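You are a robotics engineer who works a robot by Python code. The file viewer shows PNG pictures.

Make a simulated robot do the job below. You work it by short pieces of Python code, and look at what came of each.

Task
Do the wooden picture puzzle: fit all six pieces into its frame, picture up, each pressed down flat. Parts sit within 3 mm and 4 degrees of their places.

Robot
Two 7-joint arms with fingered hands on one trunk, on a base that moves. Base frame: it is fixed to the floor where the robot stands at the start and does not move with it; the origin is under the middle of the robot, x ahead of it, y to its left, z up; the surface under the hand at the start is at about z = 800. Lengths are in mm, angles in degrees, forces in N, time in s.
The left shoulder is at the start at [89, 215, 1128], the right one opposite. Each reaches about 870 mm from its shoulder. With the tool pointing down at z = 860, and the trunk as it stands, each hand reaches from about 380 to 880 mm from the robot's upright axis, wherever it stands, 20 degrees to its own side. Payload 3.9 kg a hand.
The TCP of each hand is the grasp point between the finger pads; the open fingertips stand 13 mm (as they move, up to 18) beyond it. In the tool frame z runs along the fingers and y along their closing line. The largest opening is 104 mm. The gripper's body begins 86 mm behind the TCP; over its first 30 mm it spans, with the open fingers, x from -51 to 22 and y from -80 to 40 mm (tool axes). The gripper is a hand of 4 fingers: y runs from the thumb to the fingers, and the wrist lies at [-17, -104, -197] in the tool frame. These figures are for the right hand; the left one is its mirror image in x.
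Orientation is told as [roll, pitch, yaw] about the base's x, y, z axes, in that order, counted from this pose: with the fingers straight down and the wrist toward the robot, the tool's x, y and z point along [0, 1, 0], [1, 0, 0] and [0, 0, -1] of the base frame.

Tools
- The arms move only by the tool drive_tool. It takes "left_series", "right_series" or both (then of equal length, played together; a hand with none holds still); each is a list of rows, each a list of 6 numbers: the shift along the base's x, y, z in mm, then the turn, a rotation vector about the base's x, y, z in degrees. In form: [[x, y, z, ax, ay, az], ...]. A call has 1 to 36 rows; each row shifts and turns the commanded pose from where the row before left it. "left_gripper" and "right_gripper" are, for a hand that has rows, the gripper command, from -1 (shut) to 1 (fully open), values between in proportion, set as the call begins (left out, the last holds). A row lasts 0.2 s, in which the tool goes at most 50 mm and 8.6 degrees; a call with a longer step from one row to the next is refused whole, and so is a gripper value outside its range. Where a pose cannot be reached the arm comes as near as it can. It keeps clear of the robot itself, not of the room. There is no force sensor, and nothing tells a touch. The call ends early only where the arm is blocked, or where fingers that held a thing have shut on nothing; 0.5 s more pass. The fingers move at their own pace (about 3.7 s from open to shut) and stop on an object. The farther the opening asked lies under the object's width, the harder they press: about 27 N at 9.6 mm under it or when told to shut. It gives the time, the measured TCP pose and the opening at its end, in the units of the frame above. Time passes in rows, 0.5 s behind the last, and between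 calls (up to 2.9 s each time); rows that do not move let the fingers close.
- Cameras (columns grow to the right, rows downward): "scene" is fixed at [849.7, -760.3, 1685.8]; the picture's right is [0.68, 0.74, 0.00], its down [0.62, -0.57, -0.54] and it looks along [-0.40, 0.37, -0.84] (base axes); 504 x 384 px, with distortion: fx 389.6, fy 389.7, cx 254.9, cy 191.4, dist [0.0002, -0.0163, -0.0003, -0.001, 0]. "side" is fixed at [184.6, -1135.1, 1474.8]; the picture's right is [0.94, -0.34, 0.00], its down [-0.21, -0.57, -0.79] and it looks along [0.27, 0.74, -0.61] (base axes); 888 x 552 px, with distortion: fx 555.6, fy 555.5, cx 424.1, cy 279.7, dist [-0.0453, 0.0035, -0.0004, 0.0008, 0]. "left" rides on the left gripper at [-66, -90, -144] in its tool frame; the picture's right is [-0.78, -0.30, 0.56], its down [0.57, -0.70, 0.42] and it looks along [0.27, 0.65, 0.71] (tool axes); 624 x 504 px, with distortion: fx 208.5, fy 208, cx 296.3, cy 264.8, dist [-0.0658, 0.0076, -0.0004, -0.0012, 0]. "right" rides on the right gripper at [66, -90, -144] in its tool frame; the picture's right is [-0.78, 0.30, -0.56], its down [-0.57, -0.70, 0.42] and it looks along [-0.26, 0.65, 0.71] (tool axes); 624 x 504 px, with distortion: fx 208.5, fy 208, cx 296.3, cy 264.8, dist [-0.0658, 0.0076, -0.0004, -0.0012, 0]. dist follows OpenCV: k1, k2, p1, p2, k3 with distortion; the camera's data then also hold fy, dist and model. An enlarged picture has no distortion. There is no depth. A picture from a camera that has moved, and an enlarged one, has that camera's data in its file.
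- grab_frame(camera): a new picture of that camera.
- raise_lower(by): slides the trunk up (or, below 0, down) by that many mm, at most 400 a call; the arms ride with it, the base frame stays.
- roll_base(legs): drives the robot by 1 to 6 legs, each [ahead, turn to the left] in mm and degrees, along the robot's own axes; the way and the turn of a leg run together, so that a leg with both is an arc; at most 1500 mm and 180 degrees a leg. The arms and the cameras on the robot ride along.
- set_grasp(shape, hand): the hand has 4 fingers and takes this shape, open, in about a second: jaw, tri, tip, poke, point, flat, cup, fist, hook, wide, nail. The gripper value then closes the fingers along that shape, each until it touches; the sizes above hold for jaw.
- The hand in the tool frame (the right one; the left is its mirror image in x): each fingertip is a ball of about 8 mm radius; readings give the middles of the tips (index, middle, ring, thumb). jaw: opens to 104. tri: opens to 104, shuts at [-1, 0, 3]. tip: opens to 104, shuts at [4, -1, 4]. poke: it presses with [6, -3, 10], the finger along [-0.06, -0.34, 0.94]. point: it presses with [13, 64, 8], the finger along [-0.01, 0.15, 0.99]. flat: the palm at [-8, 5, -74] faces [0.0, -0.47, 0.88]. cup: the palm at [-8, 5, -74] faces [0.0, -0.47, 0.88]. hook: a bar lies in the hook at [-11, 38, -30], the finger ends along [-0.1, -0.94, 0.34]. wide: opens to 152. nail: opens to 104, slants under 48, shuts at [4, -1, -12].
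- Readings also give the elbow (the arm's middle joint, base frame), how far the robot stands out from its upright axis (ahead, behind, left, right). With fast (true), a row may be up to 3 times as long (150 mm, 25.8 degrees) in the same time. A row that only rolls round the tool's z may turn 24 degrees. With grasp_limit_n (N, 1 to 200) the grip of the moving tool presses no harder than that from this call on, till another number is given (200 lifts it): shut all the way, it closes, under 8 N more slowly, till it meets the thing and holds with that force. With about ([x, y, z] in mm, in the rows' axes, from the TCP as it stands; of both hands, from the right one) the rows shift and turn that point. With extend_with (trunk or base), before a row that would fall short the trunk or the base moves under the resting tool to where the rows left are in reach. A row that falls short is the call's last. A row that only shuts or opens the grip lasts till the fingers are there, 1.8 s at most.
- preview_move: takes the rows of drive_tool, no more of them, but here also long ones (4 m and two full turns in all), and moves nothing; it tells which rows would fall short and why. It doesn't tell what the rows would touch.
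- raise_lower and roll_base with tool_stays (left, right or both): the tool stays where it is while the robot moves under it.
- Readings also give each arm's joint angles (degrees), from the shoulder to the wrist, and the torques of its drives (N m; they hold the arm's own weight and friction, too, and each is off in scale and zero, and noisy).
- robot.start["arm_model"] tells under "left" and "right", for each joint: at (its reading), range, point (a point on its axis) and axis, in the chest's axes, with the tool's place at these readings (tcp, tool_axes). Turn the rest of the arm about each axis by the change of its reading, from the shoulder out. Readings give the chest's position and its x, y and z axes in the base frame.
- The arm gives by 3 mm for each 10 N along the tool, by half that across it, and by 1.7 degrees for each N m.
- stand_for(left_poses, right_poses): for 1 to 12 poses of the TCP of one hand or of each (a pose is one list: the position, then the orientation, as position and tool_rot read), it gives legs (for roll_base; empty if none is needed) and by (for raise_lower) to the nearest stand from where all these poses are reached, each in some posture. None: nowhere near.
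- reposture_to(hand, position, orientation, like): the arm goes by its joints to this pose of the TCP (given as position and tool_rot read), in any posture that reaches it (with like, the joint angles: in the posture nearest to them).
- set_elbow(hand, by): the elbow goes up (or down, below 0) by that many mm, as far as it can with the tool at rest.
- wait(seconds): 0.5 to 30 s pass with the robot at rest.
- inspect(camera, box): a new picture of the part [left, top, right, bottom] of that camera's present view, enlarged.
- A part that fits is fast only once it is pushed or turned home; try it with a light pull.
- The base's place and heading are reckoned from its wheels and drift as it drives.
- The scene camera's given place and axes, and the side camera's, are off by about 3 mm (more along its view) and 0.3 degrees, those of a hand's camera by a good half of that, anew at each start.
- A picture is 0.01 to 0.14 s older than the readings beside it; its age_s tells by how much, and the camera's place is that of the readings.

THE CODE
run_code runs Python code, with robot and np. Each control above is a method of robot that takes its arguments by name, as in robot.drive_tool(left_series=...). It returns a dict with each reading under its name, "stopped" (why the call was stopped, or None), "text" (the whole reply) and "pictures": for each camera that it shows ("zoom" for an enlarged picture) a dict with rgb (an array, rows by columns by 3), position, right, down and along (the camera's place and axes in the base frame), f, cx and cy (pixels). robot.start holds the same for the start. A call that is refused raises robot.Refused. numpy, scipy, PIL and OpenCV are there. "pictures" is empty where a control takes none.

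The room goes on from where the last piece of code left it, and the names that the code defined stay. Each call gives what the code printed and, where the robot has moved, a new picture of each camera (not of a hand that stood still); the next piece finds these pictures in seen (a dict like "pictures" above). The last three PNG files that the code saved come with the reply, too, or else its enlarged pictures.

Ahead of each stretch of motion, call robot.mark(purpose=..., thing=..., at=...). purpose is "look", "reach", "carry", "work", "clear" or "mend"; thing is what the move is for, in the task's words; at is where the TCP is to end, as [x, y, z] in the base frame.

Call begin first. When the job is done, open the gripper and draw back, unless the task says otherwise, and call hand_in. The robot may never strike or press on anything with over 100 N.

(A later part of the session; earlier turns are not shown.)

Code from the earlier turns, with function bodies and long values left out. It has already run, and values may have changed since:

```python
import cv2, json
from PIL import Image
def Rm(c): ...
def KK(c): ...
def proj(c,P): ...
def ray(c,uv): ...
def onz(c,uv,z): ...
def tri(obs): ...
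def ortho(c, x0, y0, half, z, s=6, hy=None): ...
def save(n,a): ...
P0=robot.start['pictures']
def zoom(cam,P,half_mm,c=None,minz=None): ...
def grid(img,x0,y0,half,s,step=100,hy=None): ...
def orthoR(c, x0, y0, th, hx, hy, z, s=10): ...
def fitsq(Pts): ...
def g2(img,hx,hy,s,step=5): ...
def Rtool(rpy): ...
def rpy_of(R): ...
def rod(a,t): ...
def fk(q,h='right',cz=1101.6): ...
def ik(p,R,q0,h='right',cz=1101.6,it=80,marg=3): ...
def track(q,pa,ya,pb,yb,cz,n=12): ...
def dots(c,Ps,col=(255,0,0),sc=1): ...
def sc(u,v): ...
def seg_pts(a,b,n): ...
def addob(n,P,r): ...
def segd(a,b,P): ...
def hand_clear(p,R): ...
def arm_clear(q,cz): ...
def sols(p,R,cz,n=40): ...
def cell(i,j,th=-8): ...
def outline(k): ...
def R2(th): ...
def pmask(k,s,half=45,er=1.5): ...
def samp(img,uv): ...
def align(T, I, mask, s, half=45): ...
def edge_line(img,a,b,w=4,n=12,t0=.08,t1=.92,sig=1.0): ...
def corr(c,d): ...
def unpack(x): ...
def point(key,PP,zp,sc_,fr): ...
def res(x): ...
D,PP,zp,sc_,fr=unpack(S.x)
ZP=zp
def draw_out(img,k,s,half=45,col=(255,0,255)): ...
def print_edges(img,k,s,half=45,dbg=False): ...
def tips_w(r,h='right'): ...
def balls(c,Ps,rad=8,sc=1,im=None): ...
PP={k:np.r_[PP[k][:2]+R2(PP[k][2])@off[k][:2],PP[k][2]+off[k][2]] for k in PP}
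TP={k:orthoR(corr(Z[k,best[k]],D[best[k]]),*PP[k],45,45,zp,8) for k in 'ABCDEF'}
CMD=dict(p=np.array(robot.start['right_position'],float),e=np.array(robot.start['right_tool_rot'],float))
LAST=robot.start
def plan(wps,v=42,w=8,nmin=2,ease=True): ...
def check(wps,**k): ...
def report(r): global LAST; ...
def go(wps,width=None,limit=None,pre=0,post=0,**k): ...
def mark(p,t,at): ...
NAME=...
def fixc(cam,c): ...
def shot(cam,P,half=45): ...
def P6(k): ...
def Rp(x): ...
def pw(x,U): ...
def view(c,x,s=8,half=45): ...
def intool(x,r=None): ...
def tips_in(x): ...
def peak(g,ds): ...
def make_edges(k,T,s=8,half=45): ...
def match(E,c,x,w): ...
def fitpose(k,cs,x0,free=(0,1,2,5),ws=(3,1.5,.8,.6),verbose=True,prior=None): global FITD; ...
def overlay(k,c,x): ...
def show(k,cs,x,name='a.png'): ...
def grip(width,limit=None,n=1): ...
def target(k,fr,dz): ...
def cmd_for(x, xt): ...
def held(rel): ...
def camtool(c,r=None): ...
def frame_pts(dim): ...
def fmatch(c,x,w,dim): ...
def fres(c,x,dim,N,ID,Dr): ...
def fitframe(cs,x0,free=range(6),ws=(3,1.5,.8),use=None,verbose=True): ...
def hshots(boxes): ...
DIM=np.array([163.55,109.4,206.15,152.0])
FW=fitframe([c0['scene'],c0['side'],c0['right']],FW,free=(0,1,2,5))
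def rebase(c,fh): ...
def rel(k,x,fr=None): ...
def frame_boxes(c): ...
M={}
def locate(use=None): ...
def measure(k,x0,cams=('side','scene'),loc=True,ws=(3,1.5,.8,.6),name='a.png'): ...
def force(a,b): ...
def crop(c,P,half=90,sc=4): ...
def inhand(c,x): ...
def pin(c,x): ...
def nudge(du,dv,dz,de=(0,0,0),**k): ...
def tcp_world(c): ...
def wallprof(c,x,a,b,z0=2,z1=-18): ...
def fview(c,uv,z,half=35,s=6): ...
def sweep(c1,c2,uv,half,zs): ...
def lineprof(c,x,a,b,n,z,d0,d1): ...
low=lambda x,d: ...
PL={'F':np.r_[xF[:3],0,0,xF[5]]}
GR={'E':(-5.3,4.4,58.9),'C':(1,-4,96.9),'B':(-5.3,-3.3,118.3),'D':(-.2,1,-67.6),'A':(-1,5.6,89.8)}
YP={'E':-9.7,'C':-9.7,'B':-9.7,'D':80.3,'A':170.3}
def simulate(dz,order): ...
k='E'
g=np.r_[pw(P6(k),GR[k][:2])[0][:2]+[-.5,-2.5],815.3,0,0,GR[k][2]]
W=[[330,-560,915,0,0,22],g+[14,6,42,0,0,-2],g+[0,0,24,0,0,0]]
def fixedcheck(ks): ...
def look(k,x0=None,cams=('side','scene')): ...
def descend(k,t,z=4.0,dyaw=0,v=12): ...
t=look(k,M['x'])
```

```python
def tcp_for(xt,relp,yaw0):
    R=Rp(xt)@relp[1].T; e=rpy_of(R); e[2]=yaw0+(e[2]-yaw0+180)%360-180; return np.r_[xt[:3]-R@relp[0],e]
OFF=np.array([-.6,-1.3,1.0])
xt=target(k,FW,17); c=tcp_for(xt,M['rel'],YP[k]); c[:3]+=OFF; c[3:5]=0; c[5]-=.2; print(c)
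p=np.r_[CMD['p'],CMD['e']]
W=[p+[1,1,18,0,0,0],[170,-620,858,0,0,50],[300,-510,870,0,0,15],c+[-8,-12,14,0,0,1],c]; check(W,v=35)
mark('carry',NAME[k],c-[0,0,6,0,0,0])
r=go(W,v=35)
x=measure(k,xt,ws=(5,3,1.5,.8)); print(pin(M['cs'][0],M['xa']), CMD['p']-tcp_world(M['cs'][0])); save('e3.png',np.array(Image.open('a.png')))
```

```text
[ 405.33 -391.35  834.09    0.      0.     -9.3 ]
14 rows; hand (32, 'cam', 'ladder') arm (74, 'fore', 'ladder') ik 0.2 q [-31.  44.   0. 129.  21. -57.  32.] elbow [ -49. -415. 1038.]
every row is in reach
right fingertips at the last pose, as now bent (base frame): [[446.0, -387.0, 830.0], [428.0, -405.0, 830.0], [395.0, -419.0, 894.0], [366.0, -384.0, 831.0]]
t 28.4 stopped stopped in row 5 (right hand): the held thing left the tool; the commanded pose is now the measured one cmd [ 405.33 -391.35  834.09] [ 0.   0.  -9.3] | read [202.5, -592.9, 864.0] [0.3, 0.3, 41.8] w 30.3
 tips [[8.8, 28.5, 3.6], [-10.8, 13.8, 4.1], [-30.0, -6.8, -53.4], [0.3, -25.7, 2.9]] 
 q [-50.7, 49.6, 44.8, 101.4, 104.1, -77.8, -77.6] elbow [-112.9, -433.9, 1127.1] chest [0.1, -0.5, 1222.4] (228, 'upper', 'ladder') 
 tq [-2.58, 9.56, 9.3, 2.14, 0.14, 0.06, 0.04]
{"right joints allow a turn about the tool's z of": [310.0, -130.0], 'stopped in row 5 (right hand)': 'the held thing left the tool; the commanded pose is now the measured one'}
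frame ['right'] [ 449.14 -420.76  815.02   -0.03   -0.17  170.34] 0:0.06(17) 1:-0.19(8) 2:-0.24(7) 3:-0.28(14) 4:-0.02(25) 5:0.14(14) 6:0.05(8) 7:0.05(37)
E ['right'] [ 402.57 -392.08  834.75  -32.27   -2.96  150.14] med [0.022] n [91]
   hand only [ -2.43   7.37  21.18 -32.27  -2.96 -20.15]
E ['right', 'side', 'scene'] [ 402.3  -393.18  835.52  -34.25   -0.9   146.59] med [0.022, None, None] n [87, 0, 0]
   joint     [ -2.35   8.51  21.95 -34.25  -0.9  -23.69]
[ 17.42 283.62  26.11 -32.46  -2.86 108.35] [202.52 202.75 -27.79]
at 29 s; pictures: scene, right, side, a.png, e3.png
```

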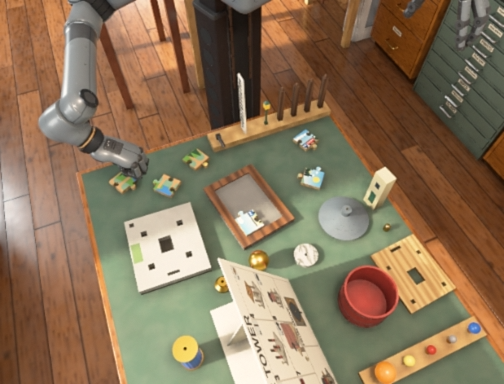

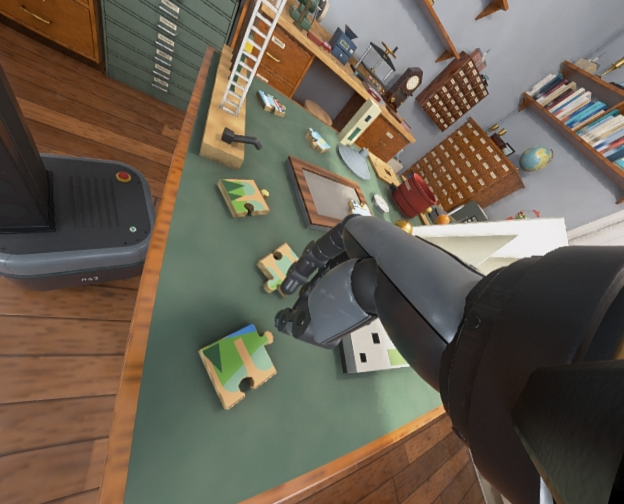

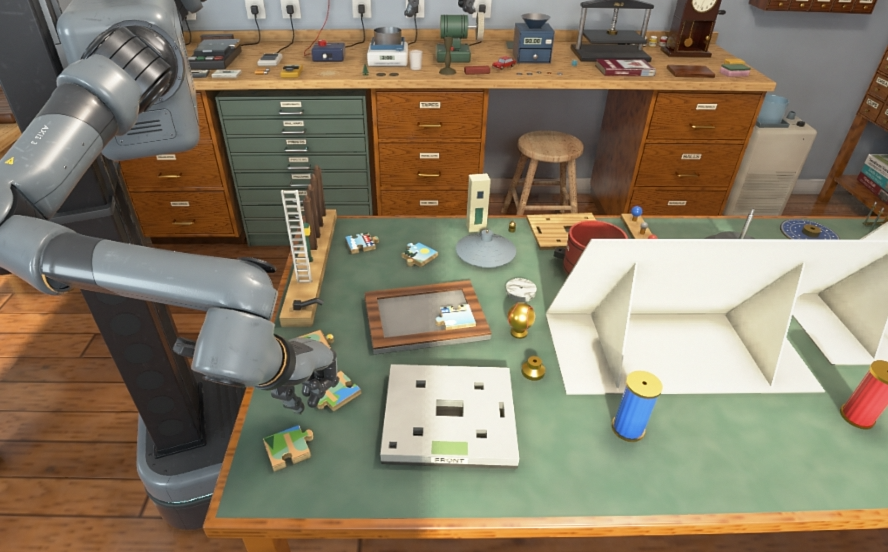

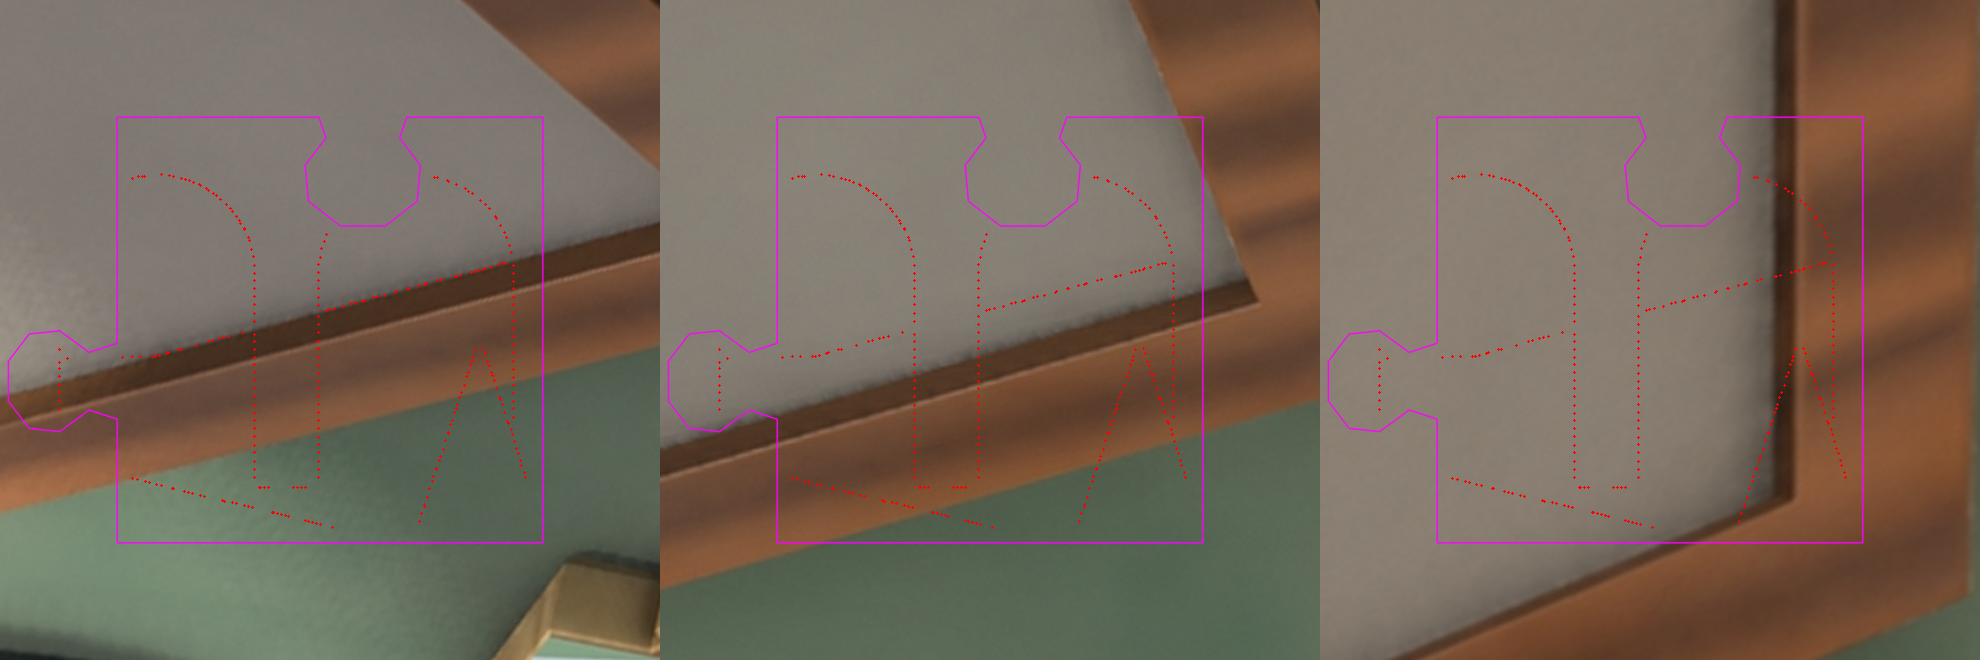

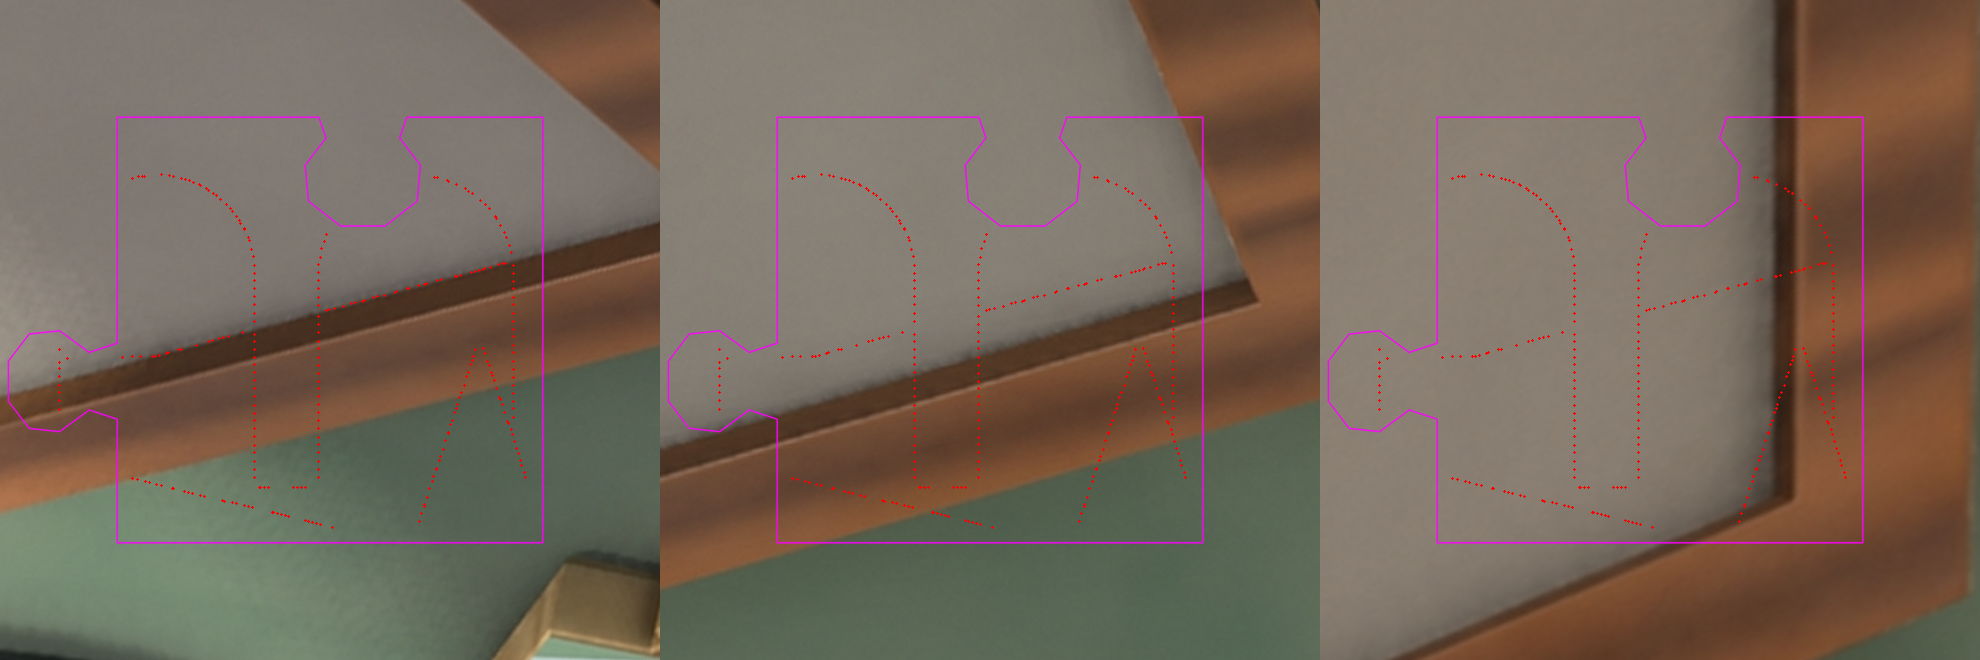

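```python
CMD['p']=np.array(LAST['right_position'],float); CMD['e']=np.array(LAST['right_tool_rot'],float)
_go=go
def go(*a,**k):
    r=_go(*a,**k)
    if r['stopped']:
        CMD['p']=np.array(r['right_position'],float); CMD['e']=np.array(r['right_tool_rot'],float); raise RuntimeError(r['stopped'])
    return r
p,e=tri([(corr(P0['scene'],D['scene']),(123,181)),(corr(P0['side'],D['side']),(287,445))]); print(p,e)
s1=shot('scene',p,50); s2=shot('side',p,50)
def coarse(k,c,p):
    best=None; T=cv2.resize(TP[k],None,fx=.25,fy=.25,interpolation=cv2.INTER_AREA)[40:140,40:140]
    for th in range(0,360,3):
        V=view(c,np.r_[p[:2],ZP,0,0,th],2,45); s=cv2.matchTemplate(V,T,cv2.TM_CCOEFF_NORMED); _,mx,_,l=cv2.minMaxLoc(s)
        if best is None or mx>best[0]: best=(mx,np.r_[p[:2]+R2(th)@[(l[0]-40)/2,-(l[1]-40)/2],ZP,0,0,th])
    return best
sc0,x=coarse('E',s2,p); print(sc0,x)
x=fitpose('E',[s1,s2],x); PP['E']=x[[0,1,5]]
show('E',[s1,s2],x)
for kk in 'CD': fitpose(kk,[shot('scene',P6(kk)[:3],50)],P6(kk),free=(0,1,5)); print(PP[kk])
```

```text
[ 167.23 -620.85  808.4 ] [0.3430936931851216, 0.3430936931851172]
0.9059642553329468 [ 165.75 -621.09  809.07    0.      0.    189.  ]
E ['scene', 'side'] [ 165.68 -621.    809.08    0.      0.    186.95] med [0.06, 0.031] n [461, 554]
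C ['scene'] [ 239.16 -428.06  809.07    0.      0.    -83.2 ] med [0.032] n [614]
[ 239.22 -428.02  -83.14]
D ['scene'] [ 258.16 -540.26  809.07    0.      0.     22.41] med [0.043] n [468]
[ 258.24 -540.19   22.4 ]
at 30 s; pictures: a.png
```

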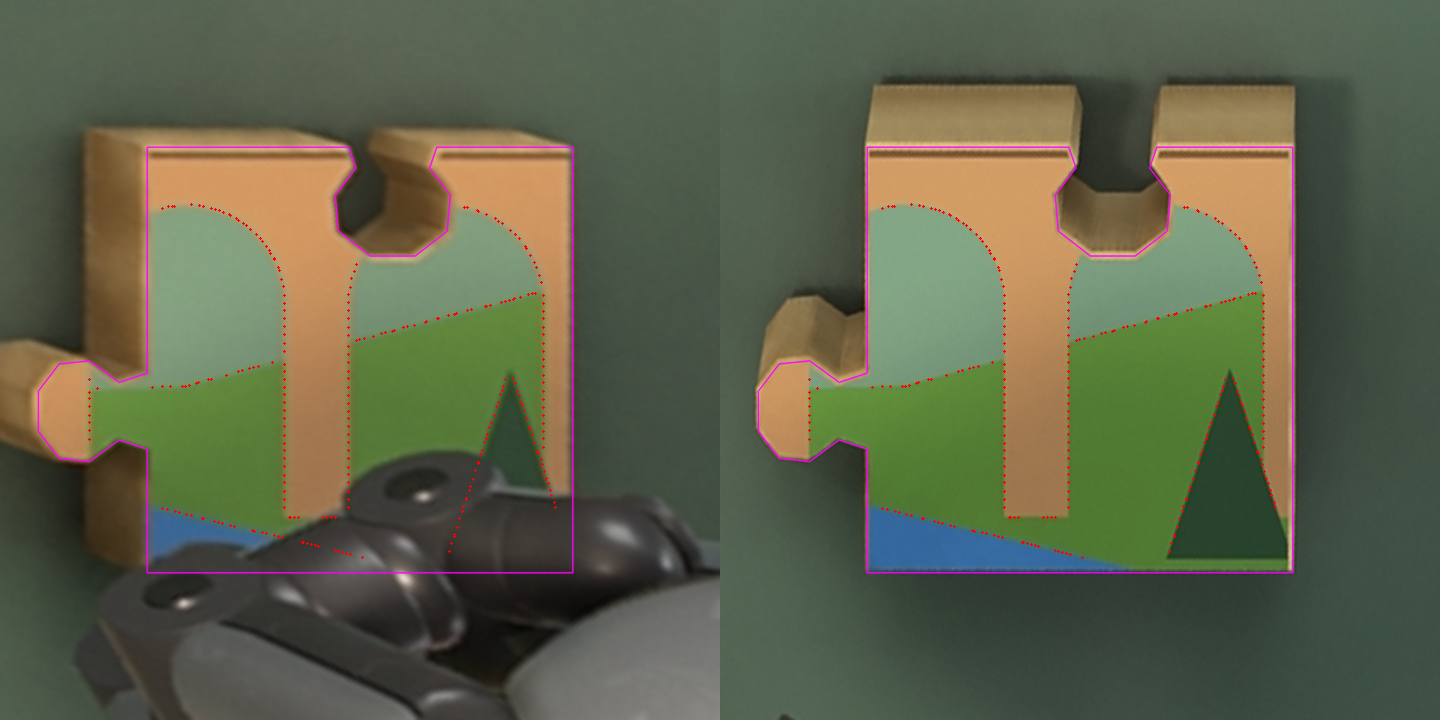

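```python
GR['E']=(4.1,.5,97.0); YP['E']=80.3
g=np.r_[pw(P6(k),GR[k][:2])[0][:2]+[-1.5,-.3],812.5,0,0,GR[k][2]-.3]
W=[g+[8,6,44,0,0,-12],g+[0,0,22,0,0,0]]; check(W,w=6)
mark('mend',NAME[k],g)
r=go(W,width=66,w=6,limit=200)
t=look(k,P6(k)+[0,0,1.5,0,0,0])
```

```text
12 rows; hand (197, 'fing', 'spout') arm (221, 'upper', 'ladder') ik 0.3 q [ -39.   63.   30.   81.  102. -103. -129.] elbow [ -41. -478. 1134.]
every row is in reach
right fingertips at the last pose, as now bent (base frame): [[150.0, -609.0, 830.0], [171.0, -617.0, 830.0], [191.0, -626.0, 888.0], [162.0, -635.0, 831.0]]
t 32.3 stopped None cmd [ 160.17 -622.29  834.5 ] [ 0.   0.  96.7] | read [160.2, -623.1, 834.9] [0.0, -0.1, 96.6] w 64.4
 tips [[10.2, 39.9, 3.8], [-11.0, 40.6, 4.7], [-30.0, -6.8, -53.4], [-0.5, -41.5, 3.1]] 
 q [-38.8, 63.0, 30.2, 81.8, 101.8, -103.0, -128.7] elbow [-44.9, -477.7, 1133.2] chest [0.3, -0.7, 1222.0] (221, 'upper', 'ladder') 
 tq [-0.83, 12.41, 8.45, 1.39, -0.34, -0.39, 0.18]
{"right joints allow a turn about the tool's z of": [360.0, -60.0]}
E ['right'] [ 161.85 -621.62  811.51    0.25   -0.17  186.84] med [0.008] n [466]
 piece in tool [-2.52  2.13 24.46  0.21 -0.12 90.21]
 tips in piece [[12.6, -37.7, 20.8], [-8.6, -38.4, 19.9], [2.2, 43.7, 21.2]] tcp [ 2.57  2.21 24.45]
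at 32 s; pictures: scene, right, side
```

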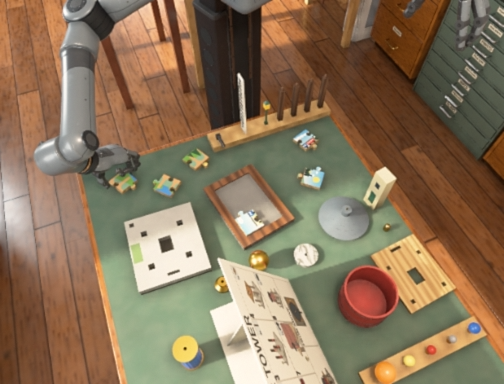

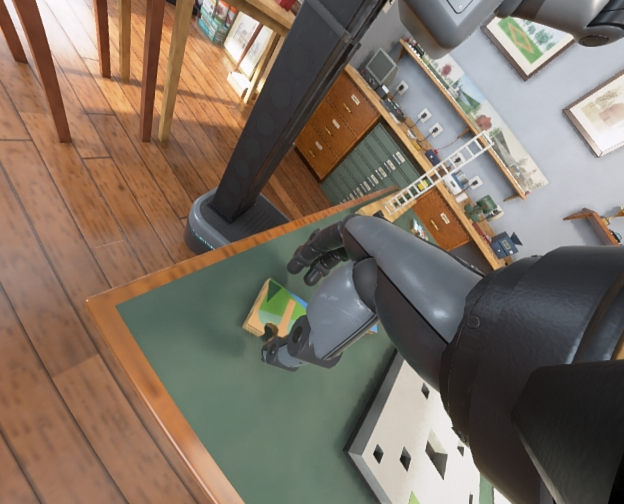

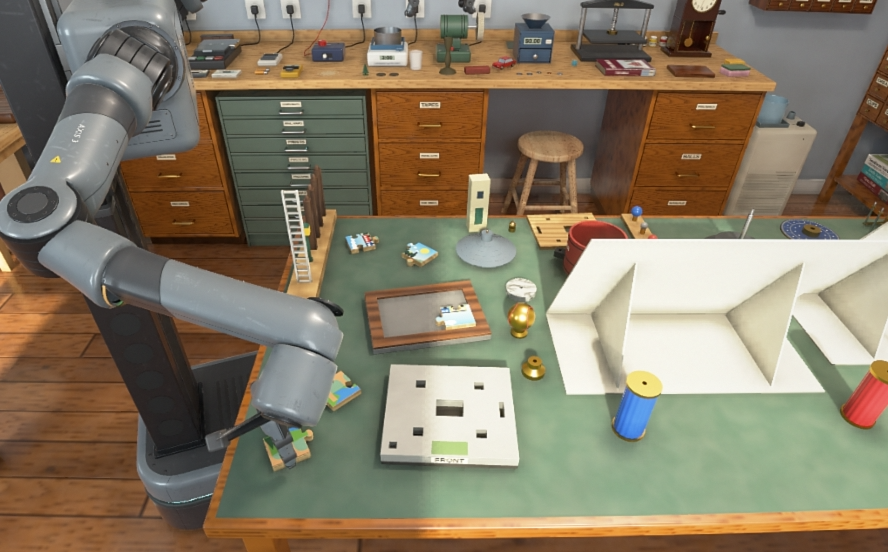

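```python
GR['E']=(4.3,2.2,97.0)
r=descend(k,t,z=2.3)
t=look(k,M['x'])
if abs(t[0]-4.1)<1.3 and 1.2<t[2]<3.0:
    r=grip(0,9,n=1); t=look(k,M['x'])
```

```text
t 33.4 stopped None cmd [ 158.46 -622.49  812.35] [ 0.   0.  96.7] | read [158.0, -623.1, 813.3] [0.1, 0.0, 96.7] w 64.4
 tips [[10.2, 39.9, 3.8], [-11.0, 40.6, 4.7], [-30.0, -6.8, -53.4], [-0.5, -41.5, 3.1]] 
 q [-36.2, 62.0, 26.9, 79.0, 100.0, -101.6, -130.6] elbow [-41.1, -478.3, 1122.9] chest [-0.1, -0.2, 1222.0] (218, 'upper', 'ladder') 
 tq [0.31, 11.81, 7.39, 1.33, -0.32, -0.07, -0.04]
{"right joints allow a turn about the tool's z of": [360.0, -60.0]}
E ['right'] [ 162.24 -620.66  810.75    0.15   -0.09  186.94] med [0.008] n [354]
 piece in tool [-4.62  1.92  2.52  0.21 -0.14 90.33]
 tips in piece [[14.6, -38.1, -1.2], [-6.6, -38.7, -2.0], [4.4, 43.4, -0.8]] tcp [4.64 1.9  2.5 ]
t 35.1 stopped None cmd [ 158.46 -622.49  812.35] [ 0.   0.  96.7] | read [158.0, -623.1, 813.4] [0.1, 0.1, 96.7] w 45.4
 tips [[10.4, 31.5, 4.4], [-10.9, 30.6, 4.4], [-29.8, -6.8, -59.2], [0.4, -32.4, 3.5]] 
 q [-36.3, 61.9, 27.0, 79.1, 100.0, -101.5, -130.5] elbow [-41.1, -478.3, 1122.9] chest [0.1, -0.0, 1222.0] (218, 'upper', 'ladder') 
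 tq [-0.31, 13.05, 6.97, 0.97, -0.2, -0.22, 0.04]
{"right joints allow a turn about the tool's z of": [360.0, -60.0]}
E ['right'] [ 161.5  -622.01  811.13    0.47    0.11  184.98] med [0.008] n [356]
 piece in tool [-3.69  0.64  2.25  0.45  0.11 88.39]
 tips in piece [[15.0, -30.5, -1.9], [-6.4, -30.2, -1.9], [3.2, 33.1, -1.5]] tcp [3.66 0.76 2.25]
at 35 s; pictures: scene, right, side
```

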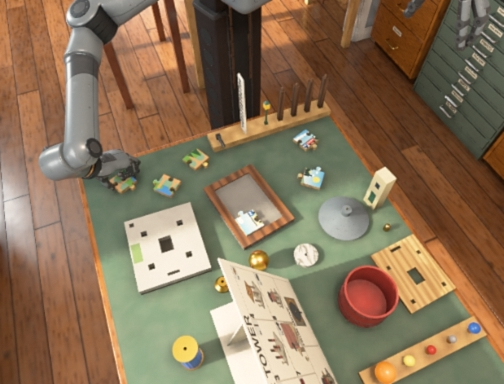

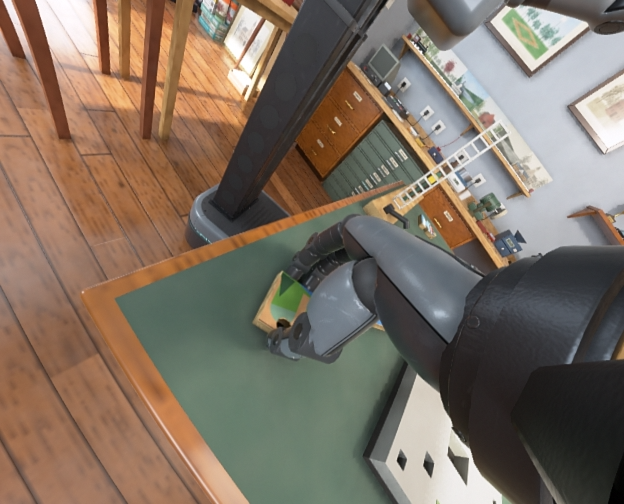

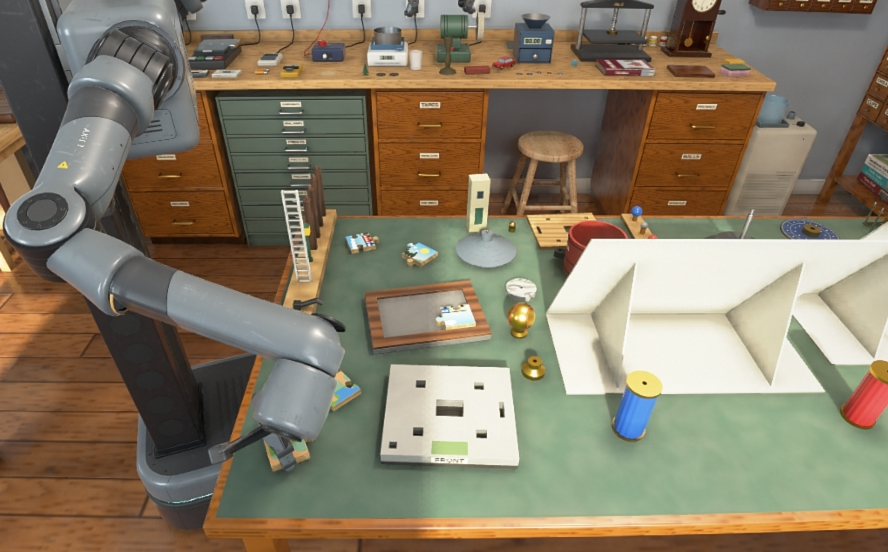

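View /workdir/runs/start0/a.png

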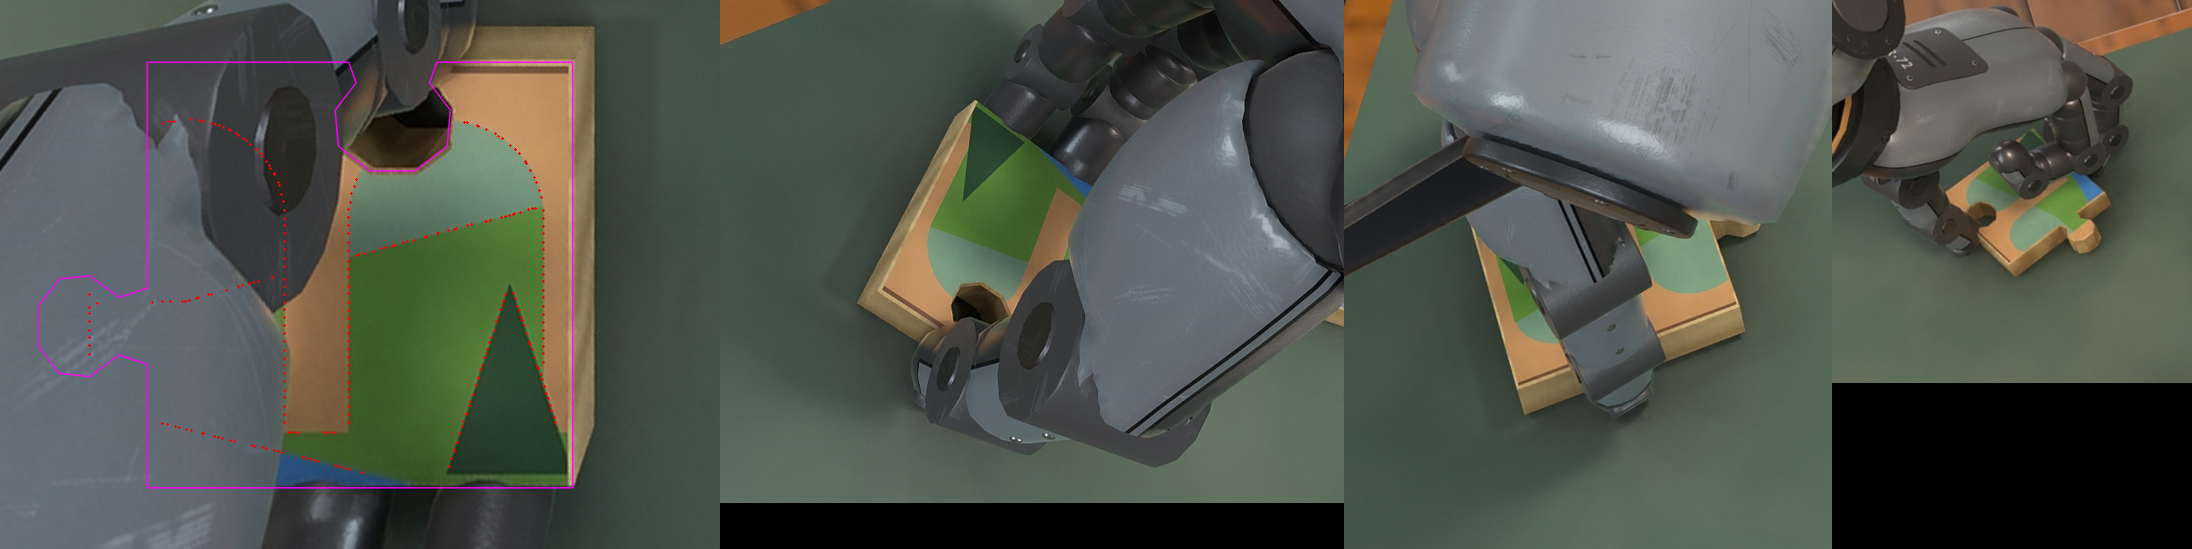

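```python
xt=target(k,FW,17); c=tcp_for(xt,M['rel'],YP[k])
mark('carry',NAME[k],c-[0,0,5,0,0,0])
r=go([np.r_[CMD['p']+[0,0,14],CMD['e']]],v=7)
t=look(k,M['x']+[0,0,13,0,0,0])
```

```text
t 36.4 stopped None cmd [ 158.46 -622.49  826.35] [ 0.   0.  96.7] | read [159.0, -621.3, 825.4] [0.2, 0.1, 96.6] w 45.0
 tips [[10.4, 31.5, 4.4], [-10.9, 30.6, 4.4], [-29.7, -4.6, -64.4], [0.4, -32.4, 3.5]] 
 q [-38.0, 62.3, 29.1, 81.0, 100.9, -102.4, -129.3] elbow [-39.4, -475.5, 1127.7] chest [0.2, -0.6, 1222.0] (220, 'upper', 'ladder') 
 tq [0.04, 13.78, 7.95, 2.01, -0.11, -0.6, 0.08]
{"right joints allow a turn about the tool's z of": [360.0, -60.0]}
E ['right'] [ 162.32 -622.11  823.94    0.75    0.23  185.01] med [0.008] n [356]
 piece in tool [-3.69  0.59  2.32  0.66  0.32 88.39]
 tips in piece [[15.0, -30.5, -1.6], [-6.4, -30.2, -1.8], [3.2, 33.1, -1.5]] tcp [3.66 0.72 2.33]
at 36 s; pictures: scene, right, side
```

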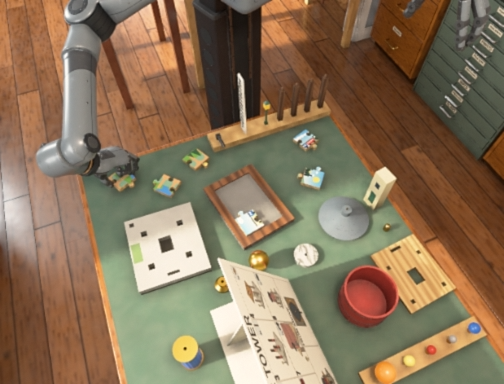

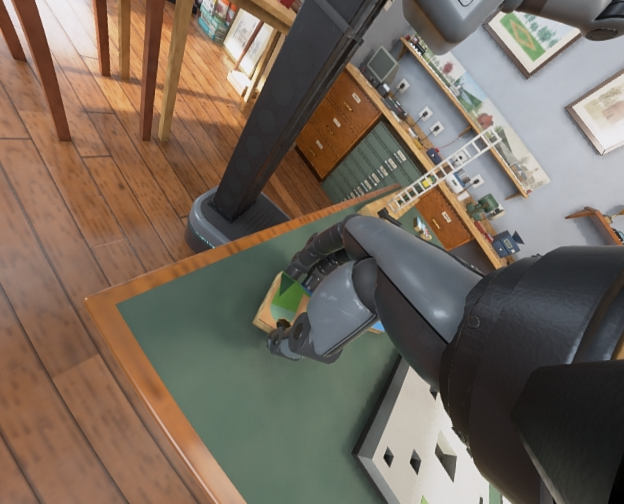

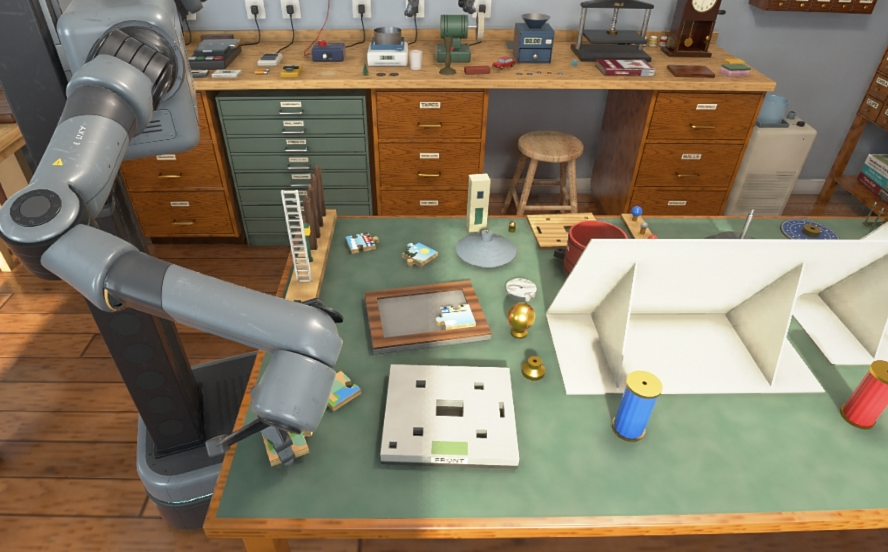

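```python
xt=target(k,FW,17); c=tcp_for(xt,M['rel'],YP[k]); c[:3]+=[-2.0,-1.5,0.5]; c[3:5]=0; print(c)
W=[[190,-590,848,0,0,95],[310,-475,856,0,0,87],c+[-12,-11,12,0,0,0],c]; check(W,v=32)
r=go(W,v=32)
x=measure(k,xt,ws=(5,3,1.5,.8)); print(pin(M['cs'][0],M['xa']), CMD['p']-tcp_world(M['cs'][0]))
```

```text
[ 395.69 -386.    833.41    0.      0.     81.89]
13 rows; hand (54, 'ftip', 'spout') arm (169, 'fore', 'ladder') ik 0.2 q [-13.  60.   4. 108.  95. -80. -76.] elbow [  49. -474. 1079.]
every row is in reach
right fingertips at the last pose, as now bent (base frame): [[390.0, -355.0, 829.0], [411.0, -357.0, 829.0], [425.0, -396.0, 897.0], [391.0, -418.0, 830.0]]
t 39.4 stopped None cmd [ 395.69 -386.    833.41] [ 0.    0.   81.89] | read [397.1, -386.1, 832.6] [-0.1, 0.0, 81.9] w 45.0
 tips [[10.4, 31.5, 4.4], [-10.9, 30.6, 4.4], [-29.7, -4.6, -64.4], [0.4, -32.4, 3.5]] 
 q [-12.3, 60.4, 3.6, 107.6, 95.5, -79.4, -75.4] elbow [52.1, -476.1, 1077.7] chest [0.2, -0.5, 1222.6] (169, 'fore', 'ladder') 
 tq [6.96, 10.73, 8.17, 3.44, 0.06, 0.15, 0.05]
{"right joints allow a turn about the tool's z of": [200.0, -140.0]}
frame ['right', 'right', 'right'] [ 447.6  -421.39  816.45    0.11   -0.18  170.35] 0:-0.06(51) 1:0.03(24) 2:-0.01(27) 3:-0.04(4) 4:0.15(37) 5:-0.03(40) 6:0.01(31) 7:0.01(14)
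E ['right'] [ 403.78 -386.42  829.38    0.67    0.61  170.31] med [0.008] n [357]
   hand only [-2.66  1.59 15.81  0.67  0.61  0.02]
E ['right', 'side', 'scene'] [ 403.57 -386.68  829.79    0.68    0.47  170.31] med [0.024, 0.035, 0.053] n [356, 333, 321]
   joint     [-2.5   1.88 16.22  0.68  0.47  0.02]
[-3.7   0.61  2.32  0.66  0.36 88.39] [-4.32  0.51  1.72]
at 39 s; pictures: scene, right, side, a.png
```

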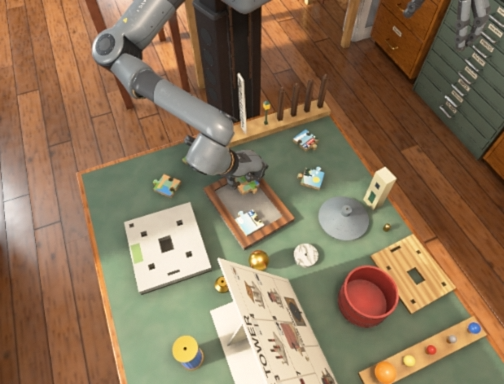

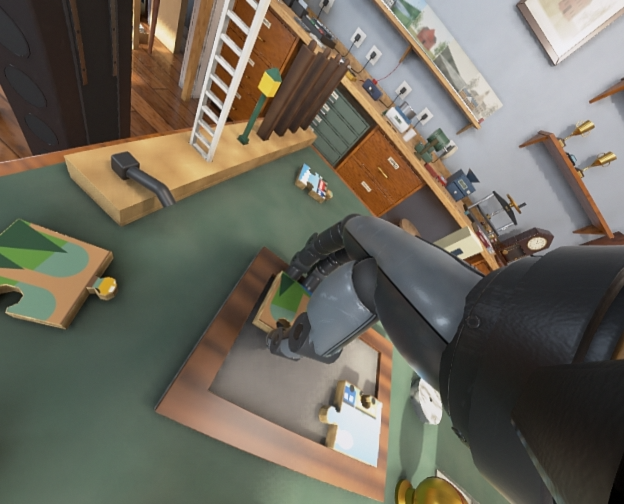

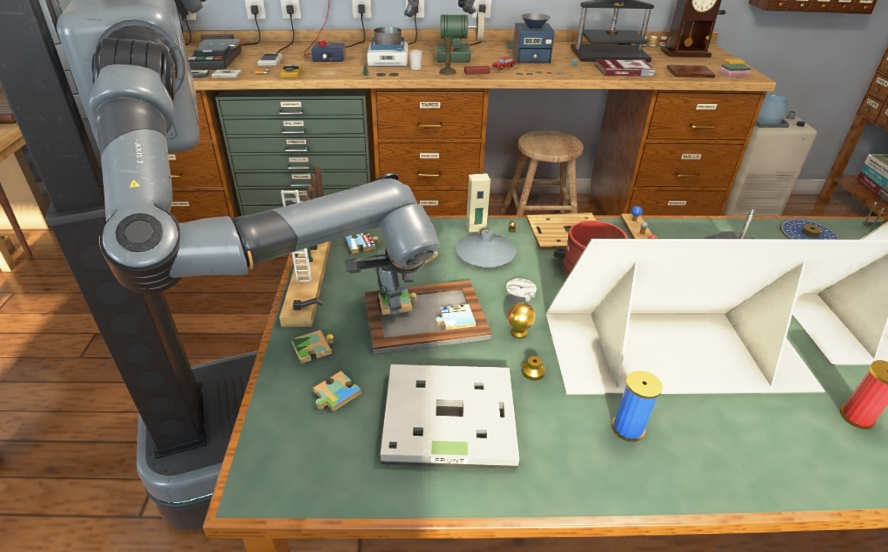

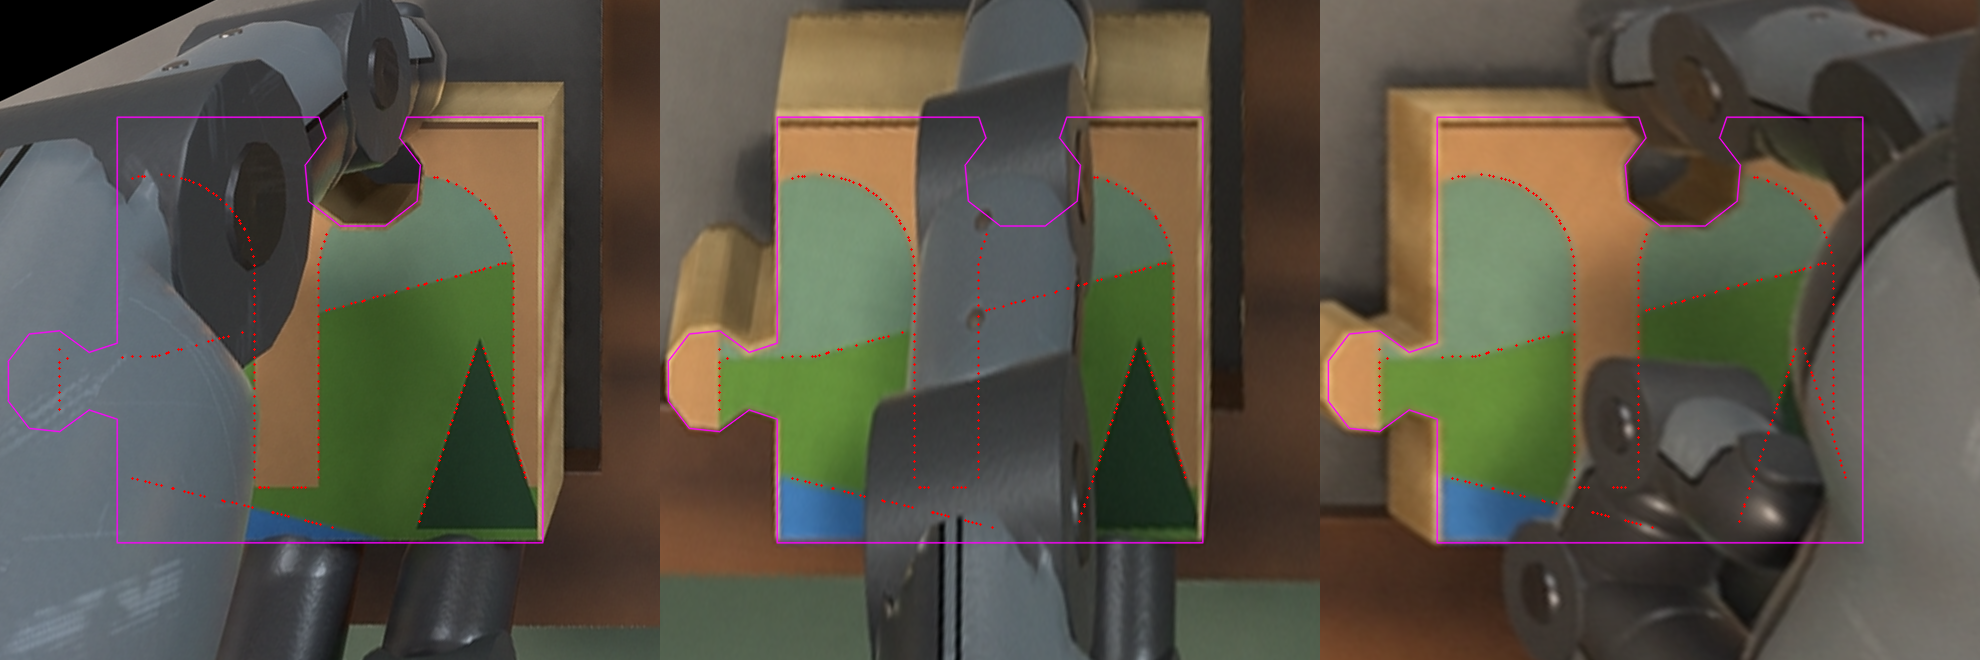

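```python
r=nudge(2.6,-1.7,-3.8)
x=measure(k,target(k,FW,12.5)); print(pin(M['cs'][0],M['xa']), CMD['p']-tcp_world(M['cs'][0]))
```

```text
t 40.1 stopped None cmd [ 393.42 -383.88  829.61] [ 0.    0.   81.89] | read [396.3, -384.6, 829.8] [-0.2, 0.0, 81.9] w 45.0
 tips [[10.4, 31.5, 4.4], [-10.9, 30.6, 4.4], [-29.7, -4.6, -64.4], [0.4, -32.4, 3.5]] 
 q [-12.9, 60.1, 3.5, 108.0, 95.2, -78.9, -75.6] elbow [48.6, -471.9, 1080.2] chest [0.2, -0.4, 1222.6] (167, 'fore', 'ladder') 
 tq [5.4, 10.11, 7.83, 3.34, -0.05, 0.11, -0.03]
{"right joints allow a turn about the tool's z of": [200.0, -140.0]}
frame ['right', 'right', 'right'] [ 454.29 -422.94  814.65   -0.05   -0.04  170.21] 0:0.01(14) 1:0.01(17) 2:-0.00(23) 3:0.03(2) 6:0.00(28) 7:-0.01(11)
E ['right'] [ 401.38 -382.95  827.45   -0.21    0.9   170.33] med [0.009] n [39]
   hand only [ 0.29 -1.43 13.88 -0.21  0.9   0.04]
E ['right', 'side', 'scene'] [ 401.43 -382.56  826.45    0.79    0.71  170.32] med [0.015, 0.032, 0.057] n [40, 62, 80]
   joint     [ 0.31 -1.82 12.88  0.79  0.71  0.03]
[-12.09   2.17   1.23  -0.3    0.73  88.36] [ 4.29 -0.47  0.96]
at 40 s; pictures: scene, right, side, a.png
```

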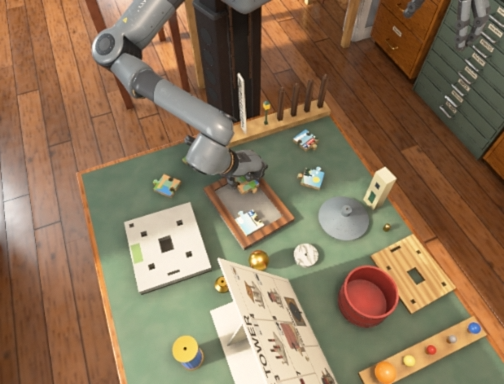

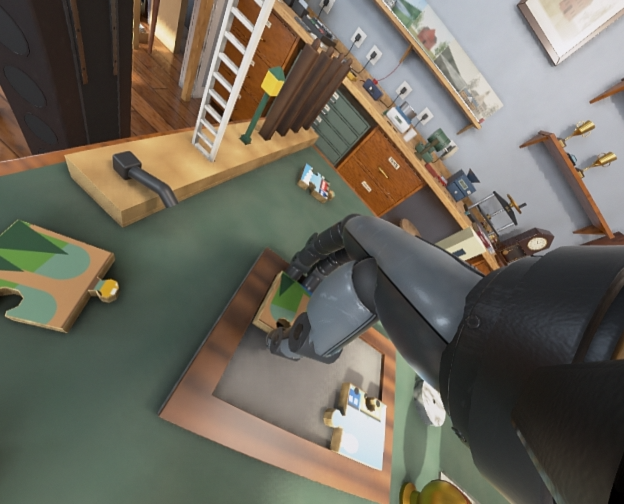

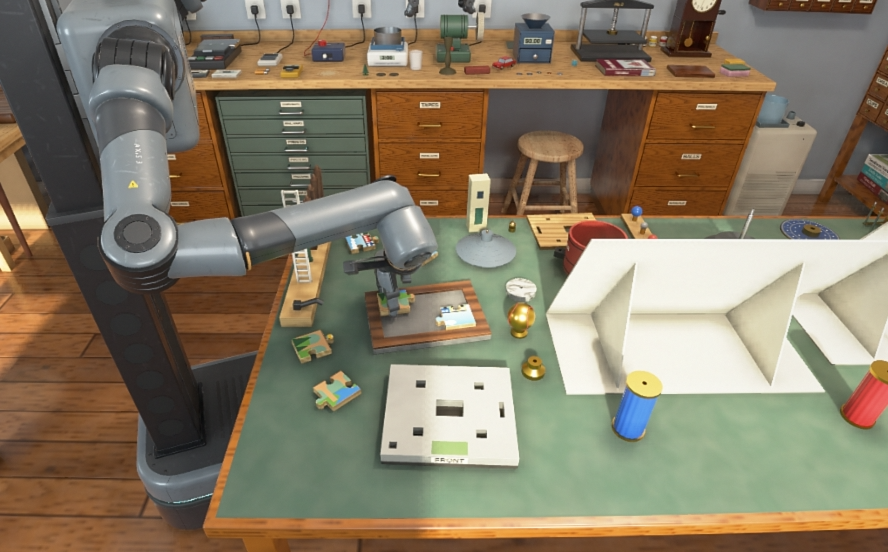

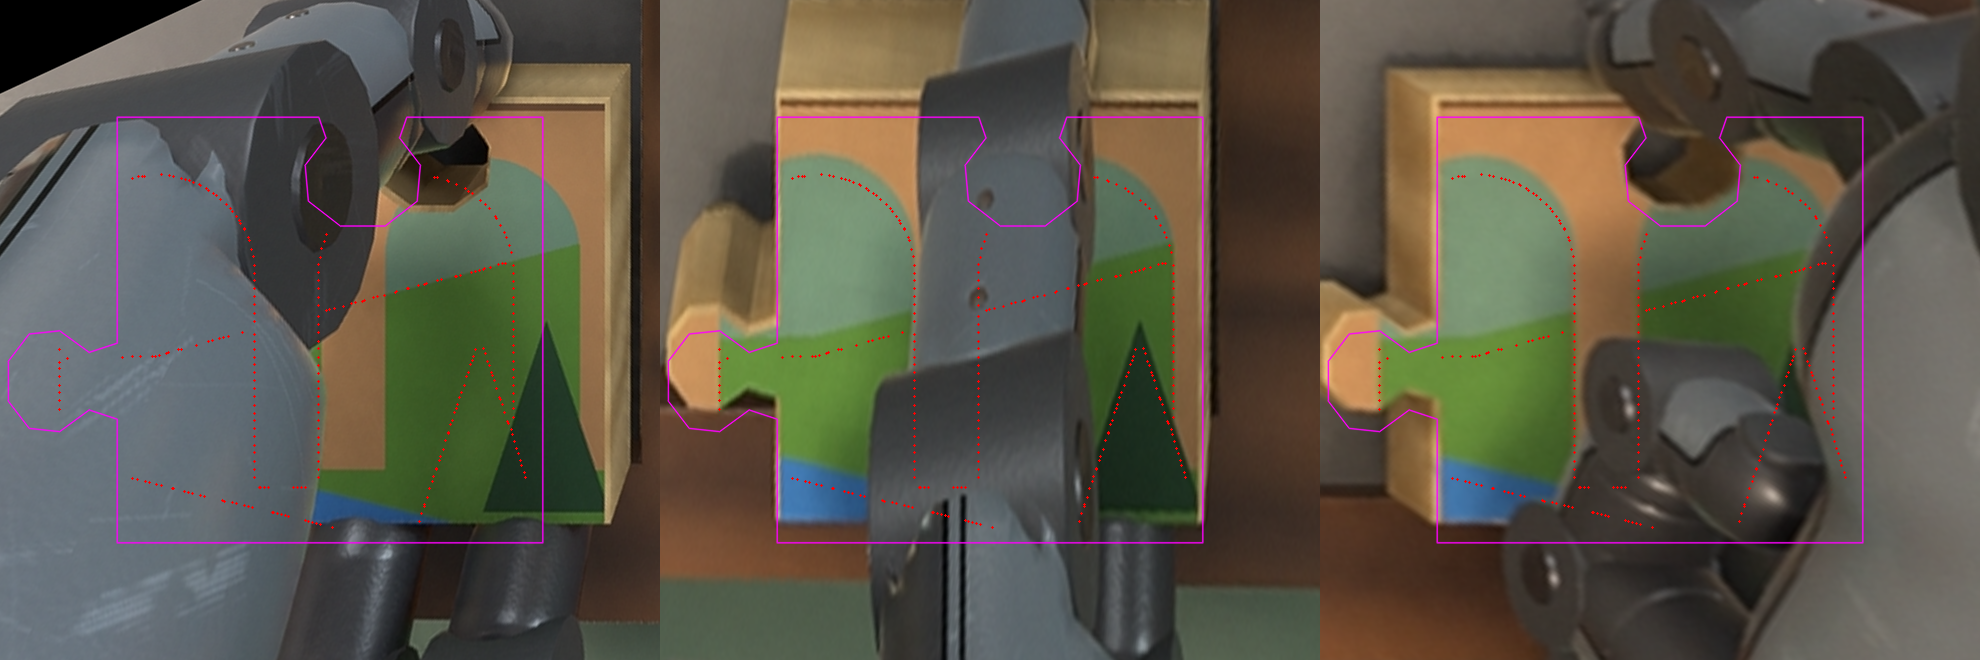

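```python
M['fh']=np.array([447.6,-421.39,816.45,0,0,170.3])
def locate(use=None):
    c=fixc('right',robot.grab_frame(camera='right')['pictures']['right']); M['hs']=hshots(frame_boxes(c)); best=None
    for x0 in [np.r_[M['fh'][:3],FW[3:]]]+[FW+[a,b,2,0,0,0] for a,b in [(0,-1),(-3,-1),(0,2),(0,-4),(3,-1),(-3,2),(-3,-4)]]:
        f=fitframe(M['hs'],x0,ws=(3,1.5,.8),verbose=False); n=sum(len(fmatch(c,f,.5,DIM)[0]) for c in M['hs'])
        if best is not None and np.abs(f-best[1])[:3].max()<.4: break
        if best is None or n>best[0]: best=(n,f)
    M['fh']=fitframe(M['hs'],np.r_[best[1][:3],FW[3:]],ws=(1.5,.8)); return M['fh']
x=measure(k,target(k,FW,12.5)); print(pin(M['cs'][0],M['xa']), CMD['p']-tcp_world(M['cs'][0]))
```

```text
frame ['right', 'right', 'right'] [ 446.05 -421.51  814.85    0.1    -0.17  170.28] 0:-0.05(54) 1:-0.01(24) 2:0.01(23) 3:0.00(5) 4:0.20(37) 5:-0.01(40) 6:-0.00(28) 7:0.00(13)
E ['right'] [ 401.11 -384.72  826.1     0.6     0.65  170.29] med [0.008] n [357]
   hand only [ 0.26  0.36 12.53  0.6   0.65  0.01]
E ['right', 'side', 'scene'] [ 400.99 -384.91  826.42    0.69    0.56  170.31] med [0.023, 0.042, 0.034] n [356, 335, 326]
   joint     [ 0.34  0.57 12.85  0.69  0.56  0.03]
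[-3.69  0.6   2.3   0.66  0.34 88.4 ] [-3.96  0.91  1.23]
at 40 s; pictures: a.png
```

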